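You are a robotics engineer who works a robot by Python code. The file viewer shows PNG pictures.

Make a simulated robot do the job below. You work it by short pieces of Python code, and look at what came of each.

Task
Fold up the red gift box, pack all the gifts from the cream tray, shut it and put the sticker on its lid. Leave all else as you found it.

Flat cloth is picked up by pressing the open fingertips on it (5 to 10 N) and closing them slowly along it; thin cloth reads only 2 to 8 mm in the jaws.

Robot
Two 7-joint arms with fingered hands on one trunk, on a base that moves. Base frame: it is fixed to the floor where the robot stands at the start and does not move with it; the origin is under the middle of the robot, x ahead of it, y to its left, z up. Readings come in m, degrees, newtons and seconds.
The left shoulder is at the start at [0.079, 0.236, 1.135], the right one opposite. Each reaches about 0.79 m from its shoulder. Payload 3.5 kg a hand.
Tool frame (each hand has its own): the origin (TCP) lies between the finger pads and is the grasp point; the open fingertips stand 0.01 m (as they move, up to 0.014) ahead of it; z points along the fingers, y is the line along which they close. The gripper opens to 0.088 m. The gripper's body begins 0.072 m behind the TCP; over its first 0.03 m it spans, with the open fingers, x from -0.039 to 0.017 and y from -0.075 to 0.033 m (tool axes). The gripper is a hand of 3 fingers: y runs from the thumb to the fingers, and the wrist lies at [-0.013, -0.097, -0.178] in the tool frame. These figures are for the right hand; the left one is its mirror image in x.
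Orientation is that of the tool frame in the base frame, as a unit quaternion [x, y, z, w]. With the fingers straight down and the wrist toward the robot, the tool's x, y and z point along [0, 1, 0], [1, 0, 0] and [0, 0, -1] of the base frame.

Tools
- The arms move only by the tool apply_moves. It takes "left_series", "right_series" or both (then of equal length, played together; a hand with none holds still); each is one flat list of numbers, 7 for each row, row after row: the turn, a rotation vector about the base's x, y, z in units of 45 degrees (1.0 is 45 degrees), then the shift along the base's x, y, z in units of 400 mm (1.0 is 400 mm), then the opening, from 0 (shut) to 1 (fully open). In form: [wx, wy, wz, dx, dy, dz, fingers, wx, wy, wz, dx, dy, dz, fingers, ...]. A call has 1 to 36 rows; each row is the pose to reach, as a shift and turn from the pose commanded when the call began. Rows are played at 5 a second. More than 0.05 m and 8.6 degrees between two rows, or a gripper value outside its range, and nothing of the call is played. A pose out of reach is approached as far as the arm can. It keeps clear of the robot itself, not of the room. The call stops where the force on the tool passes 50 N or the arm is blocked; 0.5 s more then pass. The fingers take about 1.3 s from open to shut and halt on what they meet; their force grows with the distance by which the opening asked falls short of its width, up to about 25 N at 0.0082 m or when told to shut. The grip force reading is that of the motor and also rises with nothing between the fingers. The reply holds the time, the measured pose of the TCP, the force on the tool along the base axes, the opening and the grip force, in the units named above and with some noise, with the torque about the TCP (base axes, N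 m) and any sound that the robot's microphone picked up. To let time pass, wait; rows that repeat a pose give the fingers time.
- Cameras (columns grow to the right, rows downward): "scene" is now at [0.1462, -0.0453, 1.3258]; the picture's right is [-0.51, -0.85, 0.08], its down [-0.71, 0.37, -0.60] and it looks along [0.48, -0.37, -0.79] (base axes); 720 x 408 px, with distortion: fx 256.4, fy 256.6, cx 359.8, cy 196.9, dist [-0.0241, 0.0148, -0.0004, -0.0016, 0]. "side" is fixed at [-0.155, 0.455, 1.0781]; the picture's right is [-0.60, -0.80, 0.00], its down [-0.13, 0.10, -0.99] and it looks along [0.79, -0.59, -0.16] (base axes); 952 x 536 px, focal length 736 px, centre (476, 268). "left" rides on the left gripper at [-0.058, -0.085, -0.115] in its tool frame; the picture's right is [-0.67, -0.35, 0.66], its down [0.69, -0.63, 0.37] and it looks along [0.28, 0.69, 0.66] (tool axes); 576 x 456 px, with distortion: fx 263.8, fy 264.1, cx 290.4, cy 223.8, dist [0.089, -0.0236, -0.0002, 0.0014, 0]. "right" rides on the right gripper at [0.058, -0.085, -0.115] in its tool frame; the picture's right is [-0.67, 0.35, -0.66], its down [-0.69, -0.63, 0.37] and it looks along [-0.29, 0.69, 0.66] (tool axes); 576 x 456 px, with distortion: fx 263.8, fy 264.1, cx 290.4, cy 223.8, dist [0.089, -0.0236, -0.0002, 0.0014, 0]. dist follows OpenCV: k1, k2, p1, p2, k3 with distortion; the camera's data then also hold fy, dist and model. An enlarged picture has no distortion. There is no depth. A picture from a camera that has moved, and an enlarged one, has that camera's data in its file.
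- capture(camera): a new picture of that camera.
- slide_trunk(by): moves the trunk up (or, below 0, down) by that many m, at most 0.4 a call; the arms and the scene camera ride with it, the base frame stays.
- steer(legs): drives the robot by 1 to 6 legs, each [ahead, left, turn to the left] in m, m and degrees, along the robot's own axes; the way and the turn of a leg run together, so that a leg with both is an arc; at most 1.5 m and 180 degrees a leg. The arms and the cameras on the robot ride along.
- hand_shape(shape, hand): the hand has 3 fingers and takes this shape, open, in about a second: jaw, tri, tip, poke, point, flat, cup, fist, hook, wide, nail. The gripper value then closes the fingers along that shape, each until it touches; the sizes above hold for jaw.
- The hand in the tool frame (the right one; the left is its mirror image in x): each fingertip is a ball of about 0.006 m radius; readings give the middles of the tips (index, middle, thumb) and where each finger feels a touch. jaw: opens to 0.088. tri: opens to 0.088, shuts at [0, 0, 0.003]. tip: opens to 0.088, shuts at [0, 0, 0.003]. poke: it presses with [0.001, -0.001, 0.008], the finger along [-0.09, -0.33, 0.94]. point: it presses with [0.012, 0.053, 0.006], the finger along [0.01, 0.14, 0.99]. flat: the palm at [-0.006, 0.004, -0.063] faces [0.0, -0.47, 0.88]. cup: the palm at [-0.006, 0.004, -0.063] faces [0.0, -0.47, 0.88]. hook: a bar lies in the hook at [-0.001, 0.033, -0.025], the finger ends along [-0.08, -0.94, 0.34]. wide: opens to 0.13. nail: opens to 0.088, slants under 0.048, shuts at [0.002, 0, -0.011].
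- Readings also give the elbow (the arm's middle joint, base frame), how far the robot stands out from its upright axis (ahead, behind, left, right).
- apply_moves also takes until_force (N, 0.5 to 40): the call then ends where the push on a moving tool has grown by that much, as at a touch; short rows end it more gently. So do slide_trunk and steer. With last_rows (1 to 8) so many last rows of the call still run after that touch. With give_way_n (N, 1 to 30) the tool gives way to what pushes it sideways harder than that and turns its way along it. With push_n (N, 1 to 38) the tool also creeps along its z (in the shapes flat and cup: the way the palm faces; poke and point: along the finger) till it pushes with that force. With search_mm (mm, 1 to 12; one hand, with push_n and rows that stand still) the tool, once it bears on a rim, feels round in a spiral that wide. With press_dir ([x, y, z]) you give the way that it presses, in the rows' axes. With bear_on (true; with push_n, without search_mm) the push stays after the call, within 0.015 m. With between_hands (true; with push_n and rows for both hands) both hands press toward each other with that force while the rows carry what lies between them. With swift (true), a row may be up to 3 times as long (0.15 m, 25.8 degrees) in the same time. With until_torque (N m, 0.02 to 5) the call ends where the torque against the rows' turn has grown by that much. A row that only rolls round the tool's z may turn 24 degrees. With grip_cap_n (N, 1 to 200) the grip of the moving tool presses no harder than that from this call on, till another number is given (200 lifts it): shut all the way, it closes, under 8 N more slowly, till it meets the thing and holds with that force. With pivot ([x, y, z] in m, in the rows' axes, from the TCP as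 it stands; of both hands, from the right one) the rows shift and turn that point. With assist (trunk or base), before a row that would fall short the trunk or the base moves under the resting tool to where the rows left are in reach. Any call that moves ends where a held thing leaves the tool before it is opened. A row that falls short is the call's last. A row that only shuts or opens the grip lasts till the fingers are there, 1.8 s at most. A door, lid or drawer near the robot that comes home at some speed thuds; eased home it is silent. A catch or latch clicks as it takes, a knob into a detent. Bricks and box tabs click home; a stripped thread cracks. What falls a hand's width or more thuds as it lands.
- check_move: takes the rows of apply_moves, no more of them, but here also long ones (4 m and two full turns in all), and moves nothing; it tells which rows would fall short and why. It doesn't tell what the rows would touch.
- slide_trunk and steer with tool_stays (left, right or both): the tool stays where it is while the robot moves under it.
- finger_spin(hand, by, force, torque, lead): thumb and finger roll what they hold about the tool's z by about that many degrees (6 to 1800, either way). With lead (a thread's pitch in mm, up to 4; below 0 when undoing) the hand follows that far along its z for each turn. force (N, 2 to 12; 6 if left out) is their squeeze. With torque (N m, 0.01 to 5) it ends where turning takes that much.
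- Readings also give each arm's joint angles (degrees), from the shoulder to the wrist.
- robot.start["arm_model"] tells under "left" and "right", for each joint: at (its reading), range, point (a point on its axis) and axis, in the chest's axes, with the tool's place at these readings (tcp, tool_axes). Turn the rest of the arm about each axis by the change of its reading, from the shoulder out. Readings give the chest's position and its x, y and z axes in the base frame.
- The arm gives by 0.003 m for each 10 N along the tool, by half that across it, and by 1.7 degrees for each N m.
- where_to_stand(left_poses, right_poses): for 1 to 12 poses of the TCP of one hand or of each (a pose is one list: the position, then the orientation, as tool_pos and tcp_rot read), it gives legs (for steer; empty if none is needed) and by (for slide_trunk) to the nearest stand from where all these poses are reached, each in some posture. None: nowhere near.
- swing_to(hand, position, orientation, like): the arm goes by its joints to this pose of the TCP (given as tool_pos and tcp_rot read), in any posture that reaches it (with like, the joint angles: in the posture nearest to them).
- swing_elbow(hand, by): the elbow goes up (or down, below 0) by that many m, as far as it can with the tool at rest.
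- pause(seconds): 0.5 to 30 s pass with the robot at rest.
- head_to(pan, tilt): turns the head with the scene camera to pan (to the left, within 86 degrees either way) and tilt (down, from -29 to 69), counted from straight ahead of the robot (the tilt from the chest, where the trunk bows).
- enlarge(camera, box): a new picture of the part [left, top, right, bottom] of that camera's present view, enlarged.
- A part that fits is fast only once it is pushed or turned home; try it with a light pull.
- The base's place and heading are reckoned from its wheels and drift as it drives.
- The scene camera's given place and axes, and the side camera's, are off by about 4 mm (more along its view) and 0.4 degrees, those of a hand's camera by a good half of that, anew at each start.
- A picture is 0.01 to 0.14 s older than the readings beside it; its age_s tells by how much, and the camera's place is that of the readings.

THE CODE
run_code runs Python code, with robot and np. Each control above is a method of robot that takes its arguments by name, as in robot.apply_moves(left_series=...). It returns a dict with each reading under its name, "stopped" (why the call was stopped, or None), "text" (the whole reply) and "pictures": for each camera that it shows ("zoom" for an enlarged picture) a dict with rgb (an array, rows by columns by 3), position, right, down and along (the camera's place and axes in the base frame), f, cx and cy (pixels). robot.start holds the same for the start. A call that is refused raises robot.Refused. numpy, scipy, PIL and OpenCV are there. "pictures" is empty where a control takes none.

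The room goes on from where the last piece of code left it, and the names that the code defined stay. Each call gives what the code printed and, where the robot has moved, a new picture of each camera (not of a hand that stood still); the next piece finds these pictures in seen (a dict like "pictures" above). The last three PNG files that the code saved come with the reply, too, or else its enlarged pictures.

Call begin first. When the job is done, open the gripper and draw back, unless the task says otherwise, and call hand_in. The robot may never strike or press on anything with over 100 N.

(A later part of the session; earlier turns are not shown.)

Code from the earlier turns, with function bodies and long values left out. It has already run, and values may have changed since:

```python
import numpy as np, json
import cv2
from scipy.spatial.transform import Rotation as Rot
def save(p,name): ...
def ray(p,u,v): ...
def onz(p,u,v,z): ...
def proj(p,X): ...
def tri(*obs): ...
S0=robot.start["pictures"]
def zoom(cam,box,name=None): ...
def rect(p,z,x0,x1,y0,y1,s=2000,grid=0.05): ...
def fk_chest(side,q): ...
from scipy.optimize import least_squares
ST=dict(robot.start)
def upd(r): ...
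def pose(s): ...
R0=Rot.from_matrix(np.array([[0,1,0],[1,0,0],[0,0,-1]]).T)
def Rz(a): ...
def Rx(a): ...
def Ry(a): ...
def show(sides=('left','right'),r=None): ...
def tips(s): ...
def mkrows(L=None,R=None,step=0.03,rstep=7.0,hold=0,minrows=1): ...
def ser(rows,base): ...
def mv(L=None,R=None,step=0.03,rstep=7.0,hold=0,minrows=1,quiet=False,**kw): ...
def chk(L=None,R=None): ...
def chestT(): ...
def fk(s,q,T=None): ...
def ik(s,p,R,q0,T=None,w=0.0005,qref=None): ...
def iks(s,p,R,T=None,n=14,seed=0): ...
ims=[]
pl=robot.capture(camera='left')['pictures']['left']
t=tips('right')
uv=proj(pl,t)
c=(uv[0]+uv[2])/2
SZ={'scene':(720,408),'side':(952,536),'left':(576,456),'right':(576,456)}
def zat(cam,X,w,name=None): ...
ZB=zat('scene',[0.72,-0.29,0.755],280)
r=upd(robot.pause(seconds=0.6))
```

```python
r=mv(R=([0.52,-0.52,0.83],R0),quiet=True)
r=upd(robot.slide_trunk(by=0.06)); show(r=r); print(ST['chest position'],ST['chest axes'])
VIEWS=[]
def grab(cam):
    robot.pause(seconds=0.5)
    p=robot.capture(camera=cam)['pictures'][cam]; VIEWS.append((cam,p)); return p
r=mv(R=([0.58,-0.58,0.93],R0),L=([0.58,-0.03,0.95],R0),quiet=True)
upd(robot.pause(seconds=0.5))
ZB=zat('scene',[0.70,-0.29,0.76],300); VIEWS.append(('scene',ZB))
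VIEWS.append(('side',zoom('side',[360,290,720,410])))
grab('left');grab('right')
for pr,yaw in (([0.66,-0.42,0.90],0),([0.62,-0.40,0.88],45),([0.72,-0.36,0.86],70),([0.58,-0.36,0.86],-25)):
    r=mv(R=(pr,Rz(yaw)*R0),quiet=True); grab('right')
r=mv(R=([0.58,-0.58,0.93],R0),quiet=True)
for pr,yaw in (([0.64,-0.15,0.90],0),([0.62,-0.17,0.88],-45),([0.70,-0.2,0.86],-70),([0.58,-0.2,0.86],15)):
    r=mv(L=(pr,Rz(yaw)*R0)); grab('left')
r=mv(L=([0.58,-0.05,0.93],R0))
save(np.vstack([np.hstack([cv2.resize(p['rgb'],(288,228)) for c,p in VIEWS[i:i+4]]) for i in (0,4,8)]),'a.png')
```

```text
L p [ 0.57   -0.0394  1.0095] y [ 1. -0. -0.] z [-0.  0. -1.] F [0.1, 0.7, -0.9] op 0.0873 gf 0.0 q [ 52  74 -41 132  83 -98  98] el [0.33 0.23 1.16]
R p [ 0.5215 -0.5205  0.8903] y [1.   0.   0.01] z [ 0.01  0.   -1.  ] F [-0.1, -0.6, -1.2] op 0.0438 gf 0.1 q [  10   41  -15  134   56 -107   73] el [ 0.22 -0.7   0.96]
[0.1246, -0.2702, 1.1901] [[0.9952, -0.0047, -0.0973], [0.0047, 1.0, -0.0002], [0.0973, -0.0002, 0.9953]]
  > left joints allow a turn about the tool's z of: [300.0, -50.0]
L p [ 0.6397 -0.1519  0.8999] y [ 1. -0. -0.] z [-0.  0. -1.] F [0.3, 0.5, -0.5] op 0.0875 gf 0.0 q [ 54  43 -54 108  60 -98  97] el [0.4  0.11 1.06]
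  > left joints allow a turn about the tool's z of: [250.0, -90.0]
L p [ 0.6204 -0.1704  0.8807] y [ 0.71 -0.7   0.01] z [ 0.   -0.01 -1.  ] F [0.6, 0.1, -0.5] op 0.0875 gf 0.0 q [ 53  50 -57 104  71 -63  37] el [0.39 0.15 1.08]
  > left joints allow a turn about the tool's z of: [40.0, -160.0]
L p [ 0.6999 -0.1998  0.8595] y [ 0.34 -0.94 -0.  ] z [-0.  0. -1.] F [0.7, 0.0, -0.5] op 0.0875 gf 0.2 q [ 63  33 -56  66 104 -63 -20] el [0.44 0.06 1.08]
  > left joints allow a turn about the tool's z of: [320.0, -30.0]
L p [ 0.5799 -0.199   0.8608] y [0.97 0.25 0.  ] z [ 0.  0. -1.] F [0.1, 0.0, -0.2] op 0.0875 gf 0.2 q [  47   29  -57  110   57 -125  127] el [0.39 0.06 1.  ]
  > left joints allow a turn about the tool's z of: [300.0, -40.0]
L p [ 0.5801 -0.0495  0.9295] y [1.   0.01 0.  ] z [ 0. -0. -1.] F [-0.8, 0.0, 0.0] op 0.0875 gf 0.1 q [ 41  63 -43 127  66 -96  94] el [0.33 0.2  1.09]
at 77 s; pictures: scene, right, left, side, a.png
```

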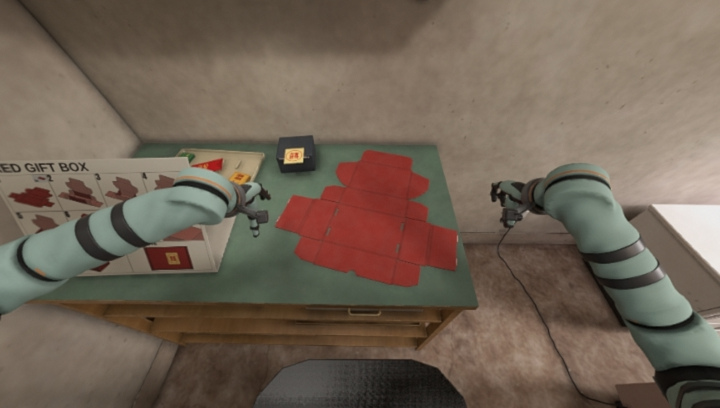

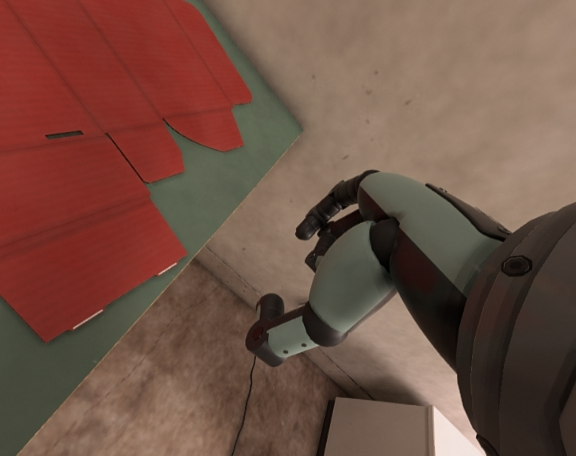

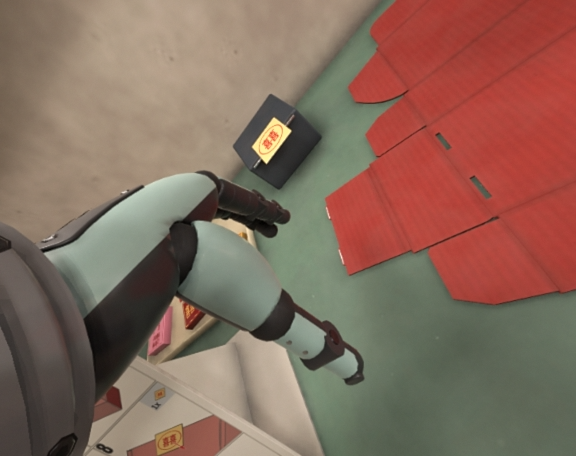

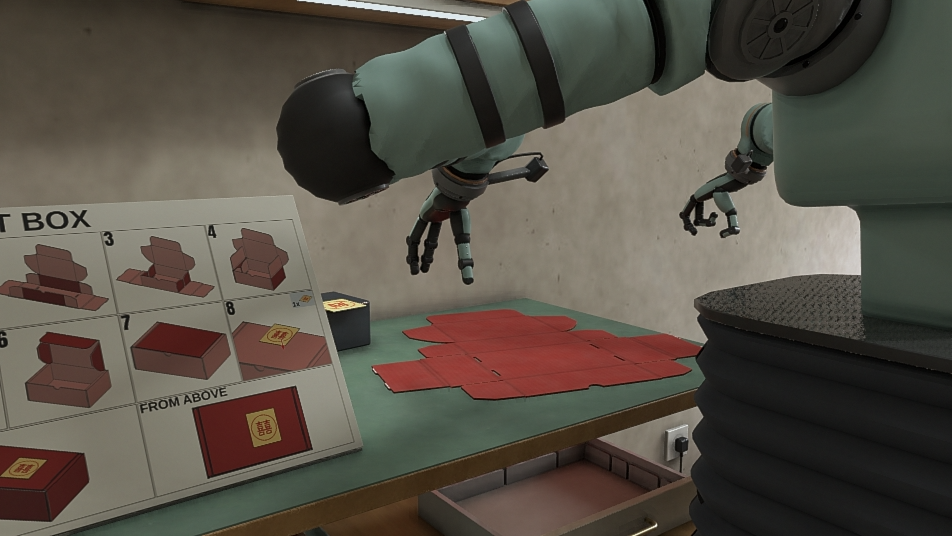

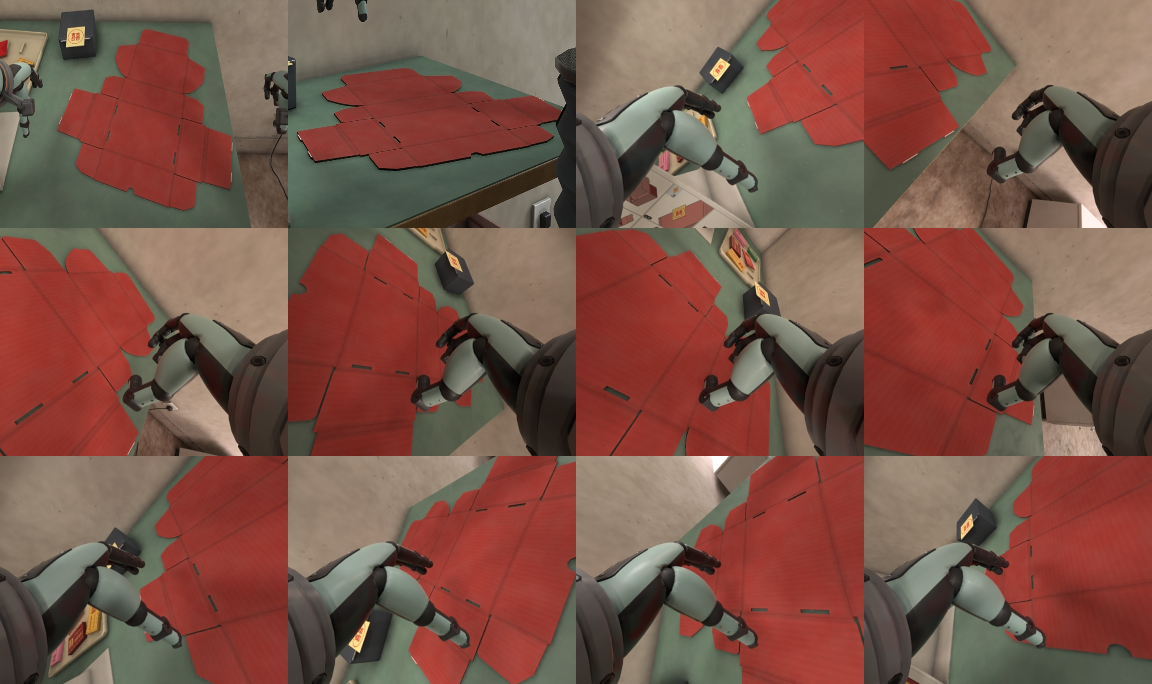

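```python
from scipy.spatial import cKDTree
def redmask(rgb,th=0.5):
    a=rgb.astype(float)+1; return (a[...,0]/a.sum(2)>th)&(a[...,0]>55)
def redpts(p,cam):
    up=3; rgb=cv2.resize(p['rgb'],None,fx=up,fy=up,interpolation=cv2.INTER_CUBIC).astype(float)
    d=cv2.GaussianBlur(rgb[...,0]-rgb[...,1],(0,0),1.5)
    m0=redmask(rgb); lev=np.median(d[m0])
    m=(d>lev*0.42).astype(np.uint8)
    n,lab,stt,_=cv2.connectedComponentsWithStats(m); m=np.isin(lab,[i for i in range(1,n) if stt[i,4]>20000]).astype(np.uint8)
    cs,_=cv2.findContours(m,cv2.RETR_LIST,cv2.CHAIN_APPROX_NONE)
    P=np.vstack([c[:,0,:] for c in cs if len(c)>40]).astype(float)
    H,W=m.shape; ok=(P[:,0]>4)&(P[:,0]<W-5)&(P[:,1]>4)&(P[:,1]<H-5); P=P[ok]
    P=(P+0.5)/up-0.5
    if cam in('left','right'):
        x=P[:,0] if cam=='right' else 576-P[:,0]
        poly=np.float32([[210,385],[210,335],[245,285],[275,260],[280,205],[355,160],[576,160],[576,456],[400,456]])
        P=P[[cv2.pointPolygonTest(poly,(float(a),float(b)),False)<0 for a,b in zip(x,P[:,1])]]
    return P
def normxy(p,P):
    f=p['f']; fy=p.get('fy',f)
    K=np.array([[f,0,p['cx']],[0,fy,p['cy']],[0,0,1]])
    D=np.array(p['dist'],float) if p.get('dist') is not None else np.zeros(5)
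    return cv2.undistortPointsIter(P.reshape(-1,1,2).astype(float),K,D,None,None,(3,50,1e-9))[:,0]
def corr(p,c):
    M=np.array([p['right'],p['down'],p['along']]).T
    q=dict(p); q['position']=np.array(p['position'])+M@c[:3]
    M2=M@Rot.from_rotvec(c[3:]).as_matrix(); q['right'],q['down'],q['along']=M2.T
    return q
def back(p,xy,z):
    d=xy[:,:1]*p['right']+xy[:,1:]*p['down']+p['along']; o=p['position']
    return (o+d*((z-o[2])/d[:,2:]))[:,:2]
DATA=[(c,p,normxy(p,redpts(p,c)[::(1 if i==0 else 12)])) for i,(c,p) in enumerate(VIEWS)]
cams=['scene','side','left','right']
def unpack(x): return {c:x[6*i:6*i+6] for i,c in enumerate(cams)},x[24]
sig=np.r_[[.004,.004,.006],[.007]*3,[.008,.008,.008],[.009]*3,[.0025]*3,[.004]*3,[.0025]*3,[.004]*3]
x=np.r_[np.zeros(24),0.763]
for it in range(12):
    C,h=unpack(x); ref=back(corr(DATA[0][1],C['scene']),DATA[0][2],h); T=cKDTree(ref); M=[]
    for c,p,xy in DATA[1:]:
        B=back(corr(p,C[c]),xy,h); d,j=T.query(B); ok=d<(0.012 if it<4 else 0.004)
        _,nb=T.query(ref[j[ok]],k=14); Q=ref[nb]-ref[nb].mean(1,keepdims=True)
        w_,V=np.linalg.eigh(np.einsum('nki,nkj->nij',Q,Q)); M.append((ok,j[ok],V[:,:,0]))
    def f(x):
        C,h=unpack(x); ref=back(corr(DATA[0][1],C['scene']),DATA[0][2],h); o=[]
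        for (c,p,xy),(ok,j,n) in zip(DATA[1:],M):
            e=((back(corr(p,C[c]),xy[ok],h)-ref[j])*n).sum(1); o.append(e/(0.006 if c=='side' else 0.003))
        return np.r_[np.concatenate(o),x[:24]/sig,(h-0.7630)/0.001]
    o=least_squares(f,x,loss='soft_l1',x_scale=0.003); x=o.x
CAL,hh=unpack(x); print(hh)
for c in cams: print(c,CAL[c][:3]*1000,np.degrees(CAL[c][3:]))
ref=back(corr(DATA[0][1],CAL['scene']),DATA[0][2],hh); T=cKDTree(ref)
for c,p,xy in DATA[1:]:
    d,_=T.query(back(corr(p,CAL[c]),xy,hh)); print(c,len(d),round(np.median(d)*1000,2),end='; ')
save(rect(corr(ZB,CAL['scene']),hh,0.45,1.05,-0.62,0.05,s=1500),"r1.png")
```

```text
0.7628770900402853
scene [ 1.8237  0.5526 -5.7315] [ 0.1483 -0.3595  0.0787]
side [ 0.114  -3.1718  2.2777] [0.028  0.3653 0.0984]
left [-0.1734  0.3059  1.6996] [0.024  0.0566 0.0357]
right [-0.4781  1.0015 -5.3116] [-0.2695 -0.0469  0.0623]
side 620 0.28; left 178 0.36; right 167 0.62; right 195 1.05; right 260 0.37; right 289 1.33; right 163 0.52; left 166 0.41; left 258 0.6; left 205 0.56; left 137 0.47;
at 77 s; pictures: r1.png
```

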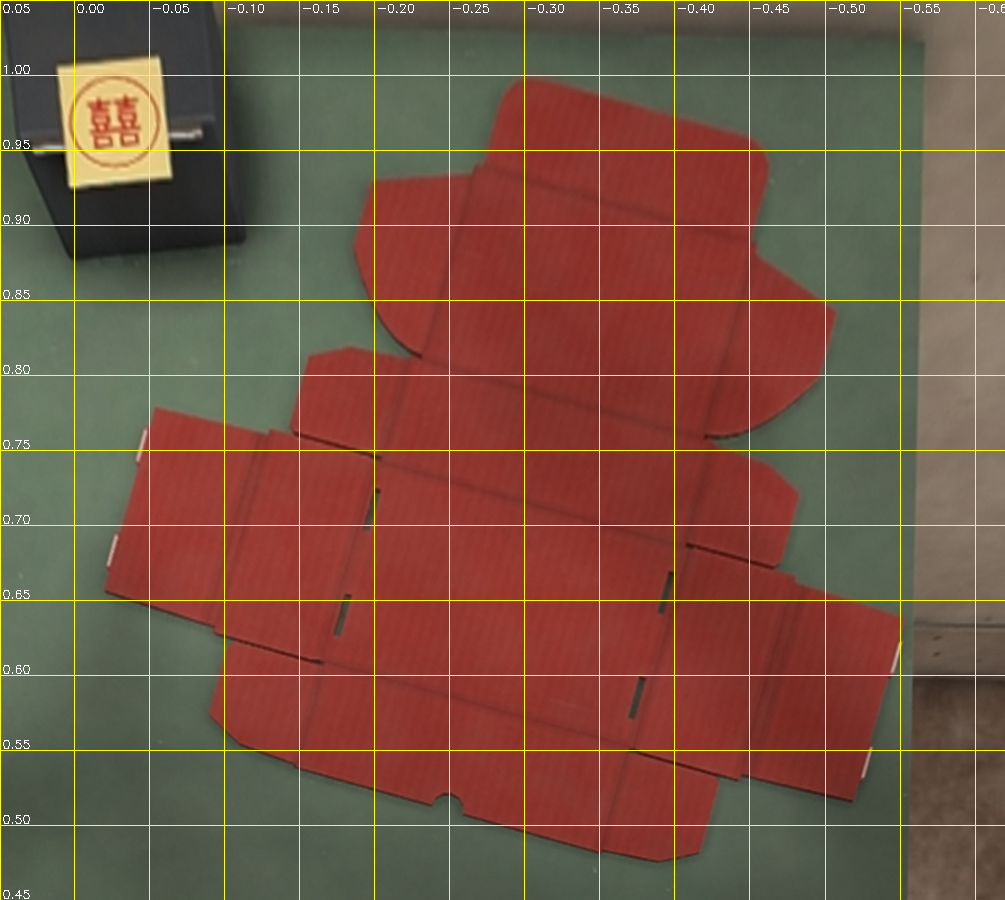

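```python
def cap(cam): return corr(robot.capture(camera=cam)['pictures'][cam],CAL[cam])
def zat(cam,X,w,name=None):
    p=cap(cam)
    c=proj(p,np.array(X,float))[0]; W,H=SZ[cam]; h=w*H/W
    x0=float(np.clip(c[0]-w/2,0,W-w)); y0=float(np.clip(c[1]-h/2,0,H-h))
    return corr(zoom(cam,[x0,y0,x0+w,y0+h],name),CAL[cam])
TZ=0.760
BOX=[0.648,-0.2862,-15.7]
def B(u,v,w=0.0,box=None):
    b=box or BOX; return np.array([b[0],b[1],TZ])+Rz(b[2]).apply([u,v,w])
def toB(X,box=None):
    b=box or BOX; return Rz(-b[2]).apply(np.array(X)-[b[0],b[1],TZ])
def rectB(p,w,u0,u1,v0,v1,s=2000,grid=0.02):
    H=int((u1-u0)*s);W=int((v1-v0)*s)
    U,V=np.meshgrid(u1-(np.arange(H)+0.5)/s,v1-(np.arange(W)+0.5)/s,indexing='ij')
    P=np.array([BOX[0],BOX[1],TZ])+Rz(BOX[2]).apply(np.stack([U.ravel(),V.ravel(),np.full(U.size,w)],1))
    uv=proj(p,P).reshape(H,W,2).astype(np.float32)
    im=cv2.remap(p['rgb'],uv[...,0],uv[...,1],cv2.INTER_CUBIC)
    if grid:
        for x in np.arange(np.ceil(u0/grid)*grid,u1,grid):
            cv2.putText(im,"%d"%round(x*1000),(2,int((u1-x)*s)+4),0,0.4,(255,255,255),1)
            for y in np.arange(np.ceil(v0/grid)*grid,v1,grid):
                cv2.circle(im,(int((v1-y)*s),int((u1-x)*s)),1,(255,255,0),-1)
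        for y in np.arange(np.ceil(v0/grid)*grid,v1,grid): cv2.putText(im,"%d"%round(y*1000),(int((v1-y)*s)-12,12),0,0.35,(255,255,255),1)
    return im
ZB2=zat('scene',B(0.05,0),200)
im=rectB(ZB2,0.003,-0.16,0.36,-0.28,0.28,s=2000)
save(im,'r1.png')
im=rectB(ZB2,0.003,-0.16,0.36,-0.28,0.28,s=4000,grid=0)[...,0].astype(float)
from scipy.signal import find_peaks
def prof(a,lo,name):
    a=a-cv2.GaussianBlur(a.reshape(-1,1),(0,0),12).ravel(); pk,_=find_peaks(-a,height=1.6,distance=10); print(name,[(round(lo-(i+0.5)/4,1),round(-a[i],1)) for i in pk])
def U(u):return int((0.36-u)*4000)
def V(v):return int((0.28-v)*4000)
prof(im[:,V(0.08):V(0.02)].mean(1),360,'u')
prof(im[U(0.015):U(-0.015)].mean(0),280,'v base')
prof(im[U(-0.08):U(-0.12)].mean(0),280,'v front')
prof(im[U(0.12):U(0.08)].mean(0),280,'v back')
prof(im[U(0.24):U(0.20)].mean(0),280,'v lid')
```

```text
u [(np.float64(309.1), np.float64(8.8)), (np.float64(275.1), np.float64(5.2)), (np.float64(140.4), np.float64(6.3)), (np.float64(67.9), np.float64(7.3)), (np.float64(-70.1), np.float64(7.3)), (np.float64(-143.6), np.float64(39.7))]
v base [(np.float64(260.9), np.float64(15.1)), (np.float64(245.1), np.float64(2.0)), (np.float64(237.4), np.float64(1.8)), (np.float64(229.6), np.float64(2.3)), (np.float64(206.1), np.float64(1.6)), (np.float64(187.1), np.float64(5.9)), (np.float64(180.1), np.float64(6.6)), (np.float64(165.1), np.float64(2.0)), (np.float64(157.1), np.float64(1.9)), (np.float64(149.4), np.float64(2.2)), (np.float64(141.4), np.float64(1.8)), (np.float64(134.6), np.float64(2.1)), (np.float64(126.9), np.float64(2.1)), (np.float64(119.4), np.float64(1.6)), (np.float64(107.4), np.float64(7.2)), (np.float64(94.6), np.float64(2.7)), (np.float64(87.1), np.float64(1.9)), (np.float64(79.6), np.float64(1.9)), (np.float64(71.6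), np.float64(1.7)), (np.float64(63.6), np.float64(1.7)), (np.float64(56.9), np.float64(1.8)), (np.float64(48.4), np.float64(2.0)), (np.float64(40.9), np.float64(1.9)), (np.float64(33.1), np.float64(2.6)), (np.float64(25.4), np.float64(2.4)), (np.float64(9.6), np.float64(1.8)), (np.float64(2.6), np.float64(2.2)), (np.float64(-5.1), np.float64(1.8)), (np.float64(-12.9), np.float64(2.0)), (np.float64(-20.4), np.float64(2.8)), (np.float64(-27.9), np.float64(2.5)), (np.float64(-36.1), np.float64(2.1)), (np.float64(-43.6), np.float64(2.6)), (np.float64(-58.1), np.float64(1.9)), (np.float64(-66.9), np.float64(1.8)), (np.float64(-74.6), np.float64(1.8)), (np.float64(-81.6), np.float64(2.0)), (np.float64(-89.9), np.float64(2.5)), (np.float64(-97.4), np.float64(2.1)), (np.float64(-109.4), np.float64(7.9)), (np.float64(-133.6), np.float64(1.7)), (np.float64(-156.1), np.float64(1.8)), (np.float64(-181.9), np.float64(7.5)), (np.float64(-189.1), np.float64(4.7)), (np.float64(-207.1), np.float64(2.1)), (np.float64(-214.6), np.float64(2.0)), (np.float64(-222.1), np.float64(2.5)), (np.float64(-229.9), np.float64(1.8)), (np.float64(-237.9), np.float64(1.8)), (np.float64(-245.4), np.float64(2.2)), (np.float64(-261.1), np.float64(20.0))]
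v front [(np.float64(268.1), np.float64(5.3)), (np.float64(170.9), np.float64(18.6)), (np.float64(159.6), np.float64(1.6)), (np.float64(152.4), np.float64(2.0)), (np.float64(144.6), np.float64(1.7)), (np.float64(137.1), np.float64(1.7)), (np.float64(129.1), np.float64(2.6)), (np.float64(121.6), np.float64(2.5)), (np.float64(113.9), np.float64(1.7)), (np.float64(106.4), np.float64(2.9)), (np.float64(103.9), np.float64(7.0)), (np.float64(89.1), np.float64(1.9)), (np.float64(81.6), np.float64(1.9)), (np.float64(73.6), np.float64(2.1)), (np.float64(58.9), np.float64(1.7)), (np.float64(50.9), np.float64(1.8)), (np.float64(43.6), np.float64(1.7)), (np.float64(35.6), np.float64(1.7)), (np.float64(27.9), np.float64(1.7)), (np.float64(20.1), np.float64(1.8)), (np.float64(12.6), np.float64(2.0)), (np.float64(4.9), np.float64(1.9)), (np.float64(-3.1), np.float64(1.7)), (np.float64(-9.6), np.float64(1.8)), (np.float64(-18.1), np.float64(2.1)), (np.float64(-26.1), np.float64(1.7)), (np.float64(-34.1), np.float64(2.1)), (np.float64(-41.1), np.float64(2.1)), (np.float64(-48.6), np.float64(1.8)), (np.float64(-56.6), np.float64(2.3)), (np.float64(-64.4), np.float64(1.8)), (np.float64(-79.9), np.float64(1.8)), (np.float64(-87.4), np.float64(2.0)), (np.float64(-94.4), np.float64(2.2)), (np.float64(-106.1), np.float64(6.5)), (np.float64(-171.9), np.float64(6.5))]
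v back [(np.float64(171.6), np.float64(15.6)), (np.float64(153.9), np.float64(2.4)), (np.float64(146.1), np.float64(2.2)), (np.float64(138.4), np.float64(1.9)), (np.float64(131.6), np.float64(1.7)), (np.float64(122.9), np.float64(1.6)), (np.float64(106.9), np.float64(2.4)), (np.float64(103.9), np.float64(6.0)), (np.float64(87.4), np.float64(2.2)), (np.float64(79.9), np.float64(2.1)), (np.float64(64.4), np.float64(1.6)), (np.float64(57.1), np.float64(1.7)), (np.float64(49.6), np.float64(1.8)), (np.float64(41.1), np.float64(1.8)), (np.float64(33.6), np.float64(2.3)), (np.float64(26.6), np.float64(1.9)), (np.float64(18.1), np.float64(1.7)), (np.float64(10.4), np.float64(2.2)), (np.float64(3.1), np.float64(1.8)), (np.float64(-4.1), np.float64(1.6)), (np.float64(-12.1), np.float64(1.6)), (np.float64(-19.6), np.float64(2.0)), (np.float64(-27.1), np.float64(1.7)), (np.float64(-35.9), np.float64(1.7)), (np.float64(-65.6), np.float64(1.8)), (np.float64(-80.6), np.float64(1.7)), (np.float64(-88.6), np.float64(1.6)), (np.float64(-105.6), np.float64(6.5)), (np.float64(-118.1), np.float64(1.7)), (np.float64(-142.1), np.float64(1.6)), (np.float64(-148.6), np.float64(2.3)), (np.float64(-171.9), np.float64(19.3)), (np.float64(-250.1), np.float64(3.5))]
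v lid [(np.float64(162.6), np.float64(17.0)), (np.float64(142.6), np.float64(2.0)), (np.float64(135.4), np.float64(1.9)), (np.float64(119.6), np.float64(1.6)), (np.float64(96.4), np.float64(8.1)), (np.float64(74.1), np.float64(1.6)), (np.float64(65.9), np.float64(1.6)), (np.float64(58.6), np.float64(1.9)), (np.float64(50.9), np.float64(1.8)), (np.float64(28.1), np.float64(1.6)), (np.float64(19.9), np.float64(1.7)), (np.float64(11.9), np.float64(2.0)), (np.float64(4.4), np.float64(1.8)), (np.float64(-2.9), np.float64(2.0)), (np.float64(-10.9), np.float64(2.0)), (np.float64(-18.1), np.float64(1.7)), (np.float64(-25.4), np.float64(2.2)), (np.float64(-33.6), np.float64(1.9)), (np.float64(-41.1), np.float64(2.0)), (np.float64(-49.1), np.float64(2.1)), (np.float64(-56.6), np.float64(1.7)), (np.float64(-63.9), np.float64(1.6)), (np.float64(-72.4), np.float64(1.6)), (np.float64(-79.4), np.float64(1.9)), (np.float64(-87.4), np.float64(2.1)), (np.float64(-97.4), np.float64(7.1)), (np.float64(-108.9), np.float64(1.7)), (np.float64(-116.6), np.float64(2.2)), (np.float64(-124.6), np.float64(1.7)), (np.float64(-132.1), np.float64(2.0)), (np.float64(-139.6), np.float64(2.2)), (np.float64(-147.9), np.float64(1.8)), (np.float64(-162.9), np.float64(18.6)), (np.float64(-219.1), np.float64(4.6))]
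at 77 s; pictures: r1.png
```

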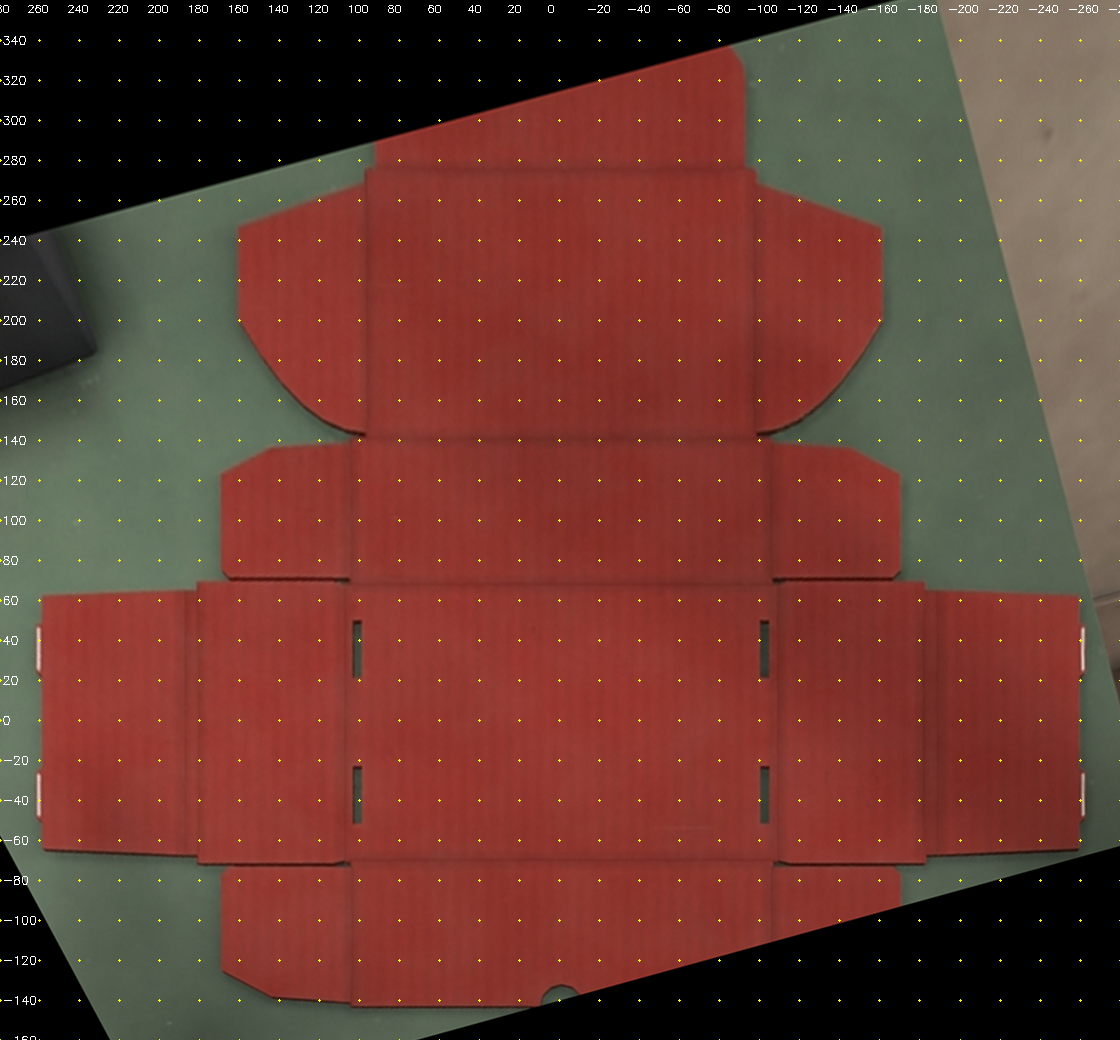

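```python
c=B(-0.001,-0.0008); BOX=[c[0],c[1],-15.7]
def RB(yaw=0,pitch=0,roll=0):
    # yaw about vertical relative to the box; pitch>0 lays the hand forward (tool z toward its y); roll about tool y
    return Rz(BOX[2]+yaw)*Ry(-pitch)*Rx(roll)*R0
SHEET=np.array([[0.5235,0.104,0.76],[0.673,0.104,1.02]])
def clear():
    q=ST['left_joint angles']; p,R,pts=fk('left',q)
    segs=[(pts[1],pts[3],0.055),(pts[3],pts[5],0.05),(pts[5],p,0.03)]; best=9
    a,b=SHEET; S=np.array([a+(b-a)*t+[0,yy,0] for t in np.linspace(0,1,16) for yy in np.arange(0,0.55,0.02)])
    for p0,p1,rad in segs:
        for t in np.linspace(0,1,12): best=min(best,np.min(np.linalg.norm(S-(p0+(p1-p0)*t),axis=1))-rad)
    return round(best,3)
def show(sides=('left','right'),r=None):
    if r is not None:
        if r.get('stopped'): print("STOPPED:",r['stopped'][:110])
        for ln in r['text'].split('\n'):
            k=ln.split(':')[0]
            if 'joints allow' in k or k.startswith('stopped'): continue
            if 'touch' in k or not(k=='t' or any(k.startswith(x) for x in ('left_','right_','trunk','robot x','stands','chest','head'))): print('  >',ln)
    for s in sides:
        p,R=pose(s); M=R.as_matrix()
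        print(s[0].upper(),'box mm',(toB(p)*1000).round(1),'F',Rz(-BOX[2]).apply(ST[s+'_wrist_force']).round(1),'op',ST[s+'_opening'],'gf',ST[s+'_finger_force'],'q',np.round(ST[s+'_joint angles']).astype(int),'el',np.round(ST[s+'_elbow'],2),('clr %.3f'%clear() if s=='left' else ''))
def tipsB(s): return (np.array([toB(t) for t in tips(s)])*1000).round(1)
r=mv(L=(B(0.02,0.05,0.06),RB(-60),0.5),R=(B(-0.13,-0.045,0.06),RB(0),0.5),hold=2)
print(ST['left_fingertips'])
r=mv(L=(B(0.02,0.05,0.018)))if False else mv(L=(B(0.02,0.05,0.018),))
r=mv(L=(None,),minrows=6,push_n=8,bear_on=True)
print(tipsB('left'))
```

```text
L box mm [18.6 50.  59.1] F [ 0.7  0.7 -0.1] op 0.0435 gf 0.1 q [ 60  25 -54  61 100 -64 -26] el [0.44 0.02 1.05] clr 0.146
R box mm [-130.8  -45.2   57.2] F [0.2 0.7 0.4] op 0.0438 gf 0.0 q [  21    5  -47  110   24 -126  107] el [ 0.26 -0.51  0.9 ] 
[[-0.0047, 0.0274, 0.0029], [0.0101, 0.0281, 0.003], [0.0001, -0.0286, 0.0025]]
L box mm [20.  50.3 17.7] F [ 0.9 -0.2  0.7] op 0.0435 gf 0.2 q [ 58  20 -53  51  99 -61 -35] el [ 0.43 -0.    1.03] clr 0.150
  > left_touch: [[-0.0078, 0.0293, 0.0101], [0.0092, 0.0272, 0.0096], [-0.003, -0.0317, 0.0099]]
L box mm [20.5 48.2 13.2] F [-0.5  0.7  8.6] op 0.044 gf 0.1 q [ 58  19 -52  49 100 -61 -37] el [ 0.43 -0.01  1.03] clr 0.152
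[[29.8 22.1 10.2]
 [43.2 28.9 10.2]
 [ 6.5 73.   9.7]]
at 83 s; pictures: scene, right, left, side
```

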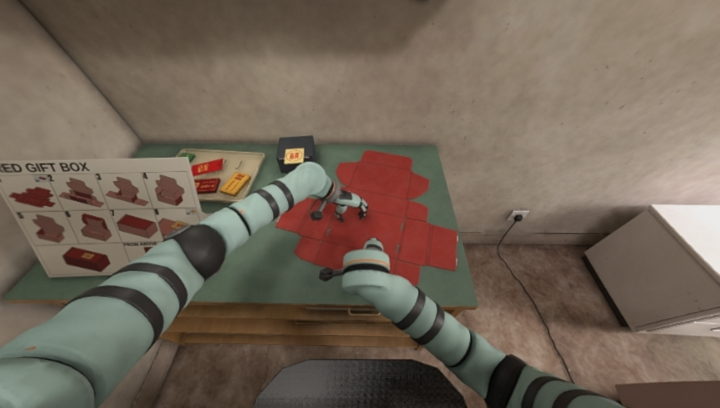

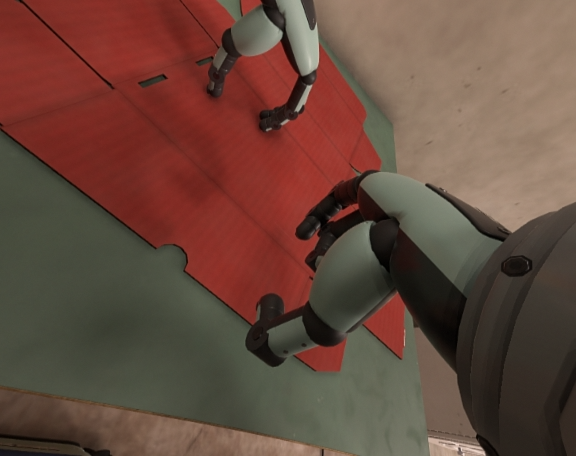

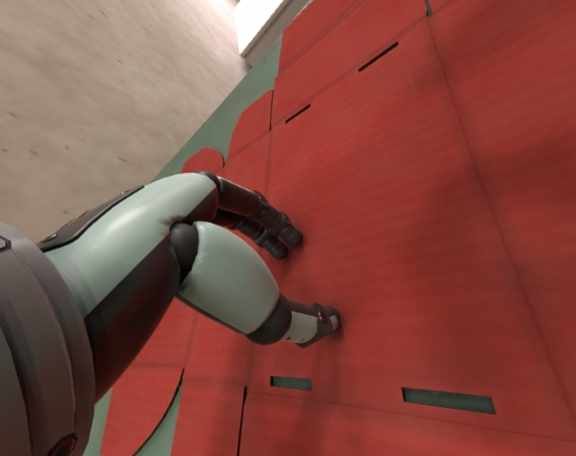

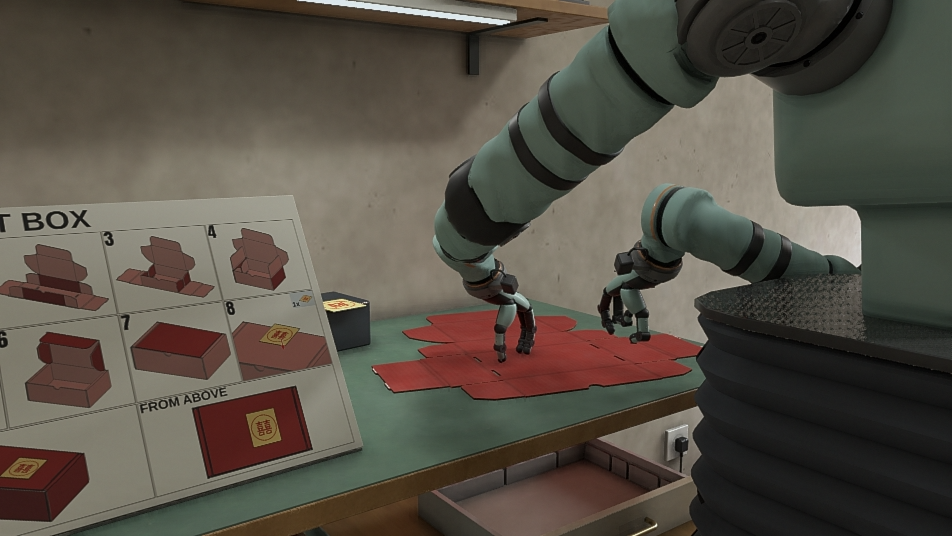

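```python
def at(X,R,tip,g=None): return (np.array(X)-R.apply(tip),R,g)
TH=np.array([0.0005,-0.028,-0.011])
Rr=RB(0,4)
print(Rr.as_matrix())
r=mv(R=at(B(-0.155,-0.045,0.014),Rr,TH),hold=1)
r=mv(R=(None,),minrows=6,push_n=2.5)
print(tipsB('right'))
a=zat('side',B(-0.14,-0.045,0.01),160)
r=mv(R=(pose('right')[0]+B(0.012,0)-B(0,0),),step=0.002,push_n=2.5,hold=1)
print(tipsB('right'))
b=zat('side',B(-0.14,-0.045,0.01),160)
save(np.vstack([a['rgb'],b['rgb']]),'a.png')
```

```text
[[ 0.2706  0.9603  0.0672]
 [ 0.9627 -0.2699 -0.0189]
 [ 0.      0.0698 -0.9976]]
  > left_touch: [-, [0.0083, 0.0279, 0.0098], [-0.0029, -0.0325, 0.0099]]
R box mm [-126.8  -45.1    6.7] F [-0.1 -0.7 -0.7] op 0.0438 gf 0.0 q [  22   10  -55  102   16 -113  111] el [ 0.27 -0.53  0.9 ] 
  > left_touch: [[-0.0083, 0.0299, 0.0095], [0.0082, 0.0274, 0.0102], -]
R box mm [-125.8  -44.7    2. ] F [-0.5  0.9  1. ] op 0.0438 gf 0.0 q [  22   10  -55  101   16 -112  111] el [ 0.27 -0.53  0.9 ] 
[[ -98.4  -44.    14.4]
 [-131.8  -52.1   41. ]
 [-155.3  -44.8   11.8]]
  > left_touch: [-, [0.0082, 0.0282, 0.0101], [-0.003, -0.0317, 0.0101]]
  > right_touch: [-, -, [-0.0002, -0.026, -0.0064]]
R box mm [-115.   -44.1   -1.2] F [-5.5 -0.9  3.5] op 0.0447 gf 0.1 q [  24   10  -54   99   16 -110  111] el [ 0.28 -0.53  0.91] 
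[[ -87.6  -43.3   11.2]
 [-121.   -51.5   37.8]
 [-146.   -44.1    8.2]]
at 87 s; pictures: scene, right, side, a.png
```

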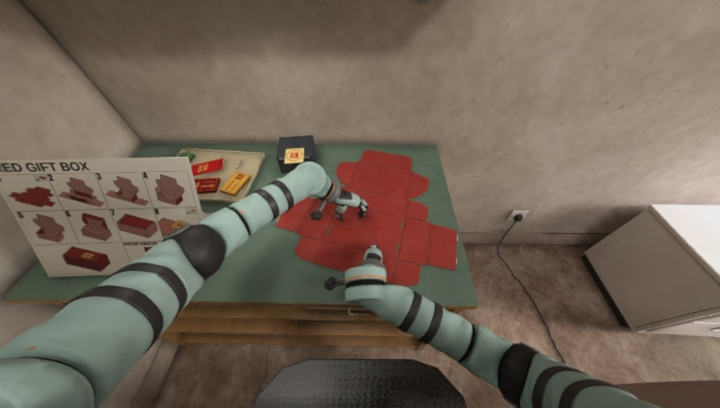

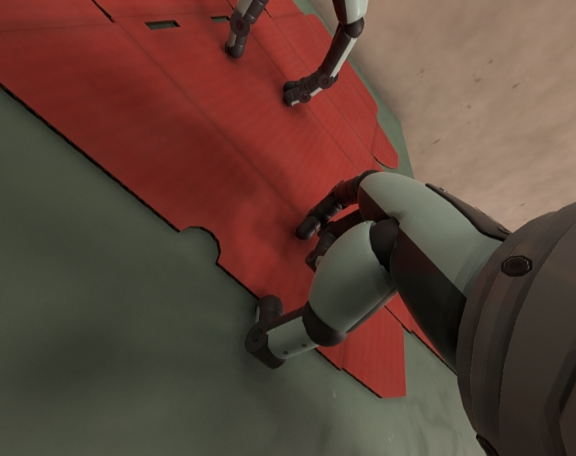

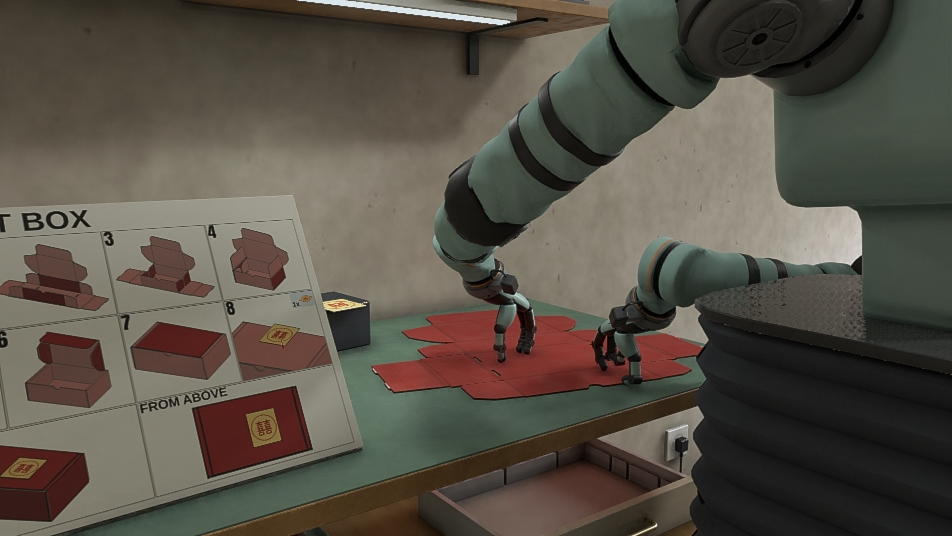

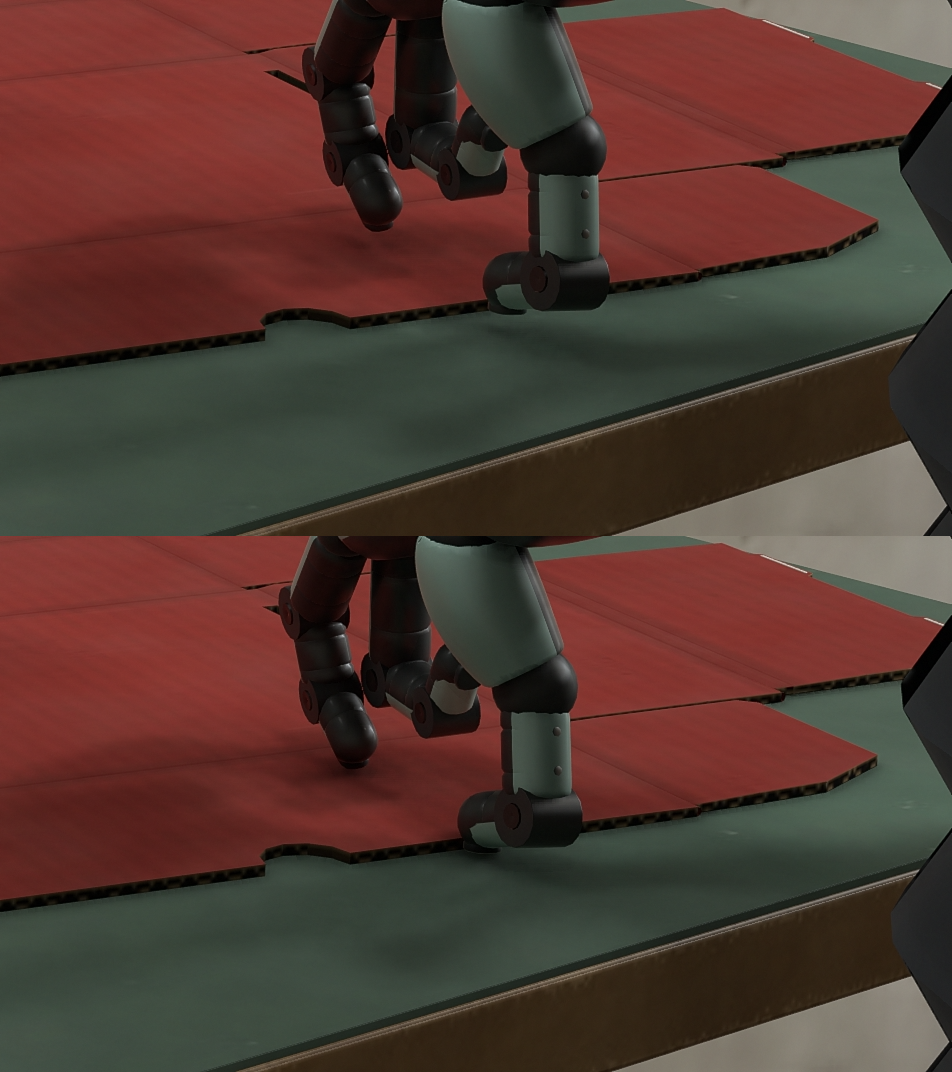

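```python
def dB(u=0,v=0,w=0): return Rz(BOX[2]).apply([u,v,w])
def show(sides=('left','right'),r=None):
    if r is not None:
        if r.get('stopped'): print("STOPPED:",r['stopped'][:110])
        for ln in r['text'].split('\n'):
            k=ln.split(':')[0]
            if 'joints allow' in k or k.startswith('stopped'): continue
            if ('touch' in k and k.split('_')[0] in sides) or not(k=='t' or any(k.startswith(x) for x in ('left_','right_','trunk','robot x','stands','chest','head'))): print('  >',ln)
    for s in sides:
        p,R=pose(s); M=R.as_matrix()
        print(s[0].upper(),'tcp',(toB(p)*1000).round(1),'tips',tipsB(s).round(0).astype(int).tolist(),'F',Rz(-BOX[2]).apply(ST[s+'_wrist_force']).round(1),'op',ST[s+'_opening'],'gf',ST[s+'_finger_force'],'q',np.round(ST[s+'_joint angles']).astype(int).tolist(),('clr %.3f'%clear() if s=='left' else ''))
Rr=RB(0,5)
r=mv(R=at(B(-0.153,-0.045,0.010),Rr,TH),hold=1)
r=mv(R=at(B(-0.153,-0.045,0.002),Rr,TH),step=0.001,until_force=2.0)
r=mv(R=(None,),minrows=6,push_n=3)
print(tipsB('right'))
a=zat('side',B(-0.14,-0.045,0.01),120)
r=mv(R=(pose('right')[0]+dB(0.010),),step=0.0015,push_n=3,hold=1)
print(tipsB('right'))
b=zat('side',B(-0.14,-0.045,0.01),120)
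save(np.vstack([a['rgb'][100:450],b['rgb'][100:450]]),'a.png')
```

```text
R tcp [-120.7  -46.2    0.7] tips [[-94, -46, 14], [-128, -54, 40], [-149, -47, 9]] F [ 0.1 -0.2 -0.2] op 0.0431 gf 0.0 q [22, 10, -55, 101, 14, -111, 111] 
STOPPED: stopped in row 5 (right hand): the force on the tool changed by as much as was asked; the commanded pose now l
  > right_touch: [-, -, [-0.002, -0.0244, -0.0041]]
R tcp [-124.1  -45.8   -2.2] tips [[-97, -45, 11], [-131, -53, 37], [-153, -47, 6]] F [0.9 0.4 2. ] op 0.0438 gf 0.0 q [22, 10, -56, 101, 14, -110, 111] 
  > right_touch: [-, -, [-0.0026, -0.0247, -0.0043]]
R tcp [-124.2  -45.5   -2.1] tips [[-97, -45, 11], [-131, -53, 37], [-154, -46, 7]] F [1.2 0.3 2.7] op 0.0442 gf 0.1 q [22, 10, -56, 100, 14, -111, 111] 
[[ -97.   -44.7   10.8]
 [-130.9  -52.8   36.8]
 [-153.5  -45.9    7. ]]
  > right_touch: [-, -, [0.0005, -0.025, -0.0075]]
R tcp [-115.8  -47.1   -1.5] tips [[-89, -46, 11], [-122, -54, 37], [-146, -47, 8]] F [-4.1  0.5  3.2] op 0.0441 gf 0.1 q [23, 10, -55, 100, 14, -110, 110] 
[[ -88.6  -46.3   11.4]
 [-122.5  -54.4   37.4]
 [-145.5  -47.4    8.2]]
at 93 s; pictures: scene, side, a.png
```

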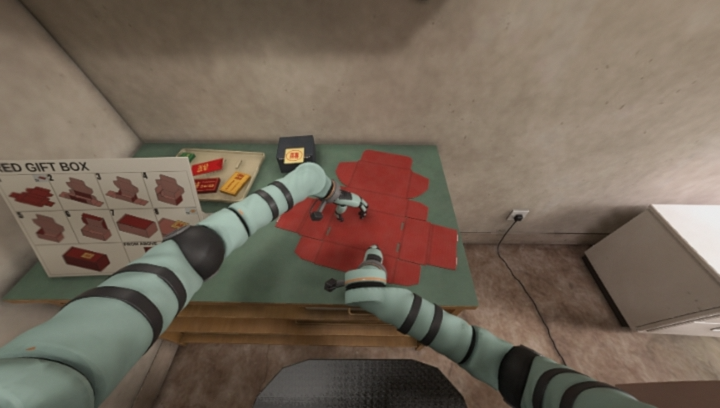

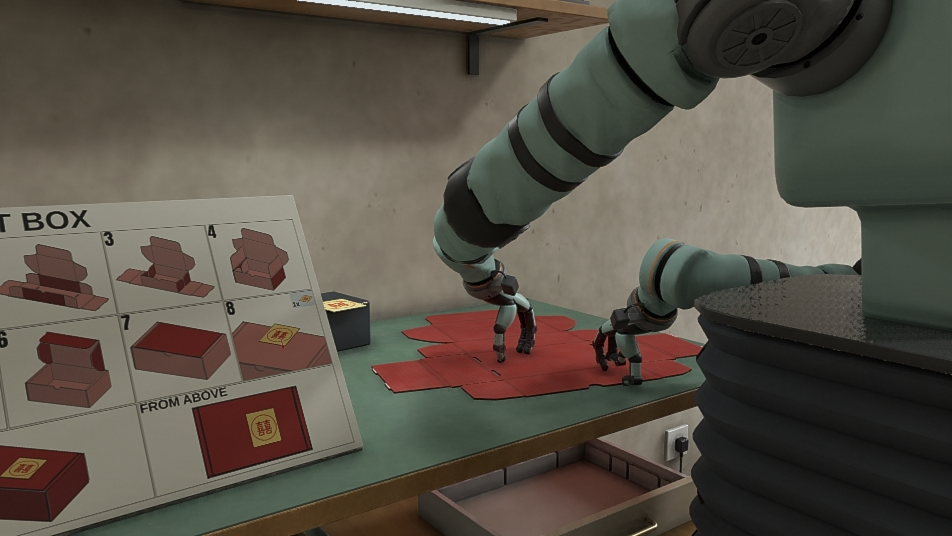

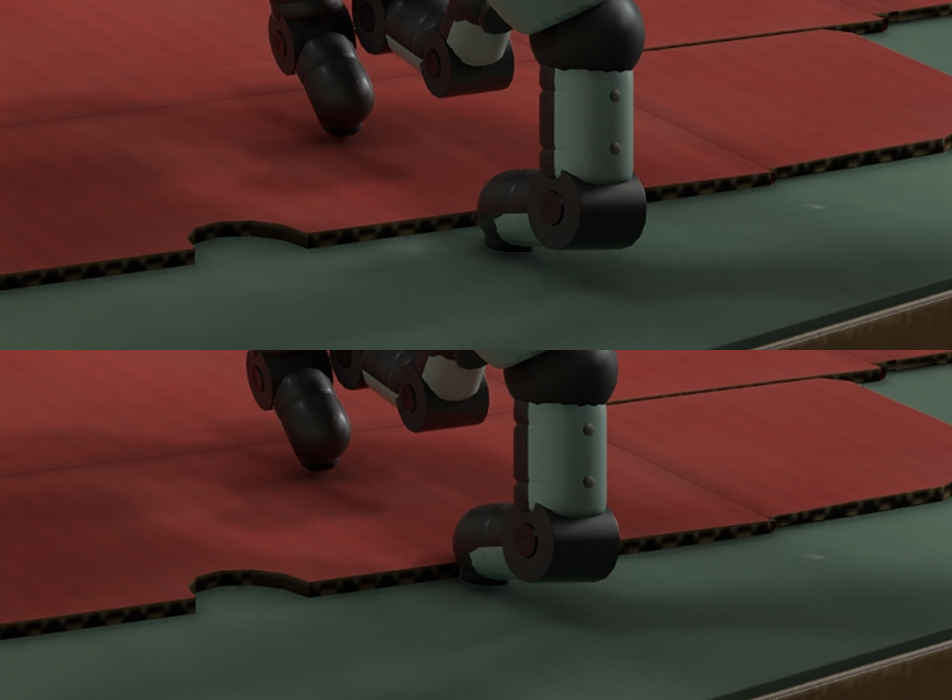

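```python
p0=pose('right')[0]
r=mv(R=[(p0+dB(0.0008,0,0.005),),(p0+dB(0.002,0,0.012),),(p0+dB(0.004,0,0.02),)],step=0.002,hold=1)
b=zat('side',B(-0.14,-0.045,0.01),160,'a.png')
```

```text
R tcp [-109.5  -46.3   17.3] tips [[-82, -46, 30], [-116, -54, 56], [-139, -47, 27]] F [ 0.   0.2 -0.1] op 0.044 gf 0.0 q [23, 9, -52, 102, 16, -113, 108]
at 96 s; pictures: scene, right, side, a.png
```

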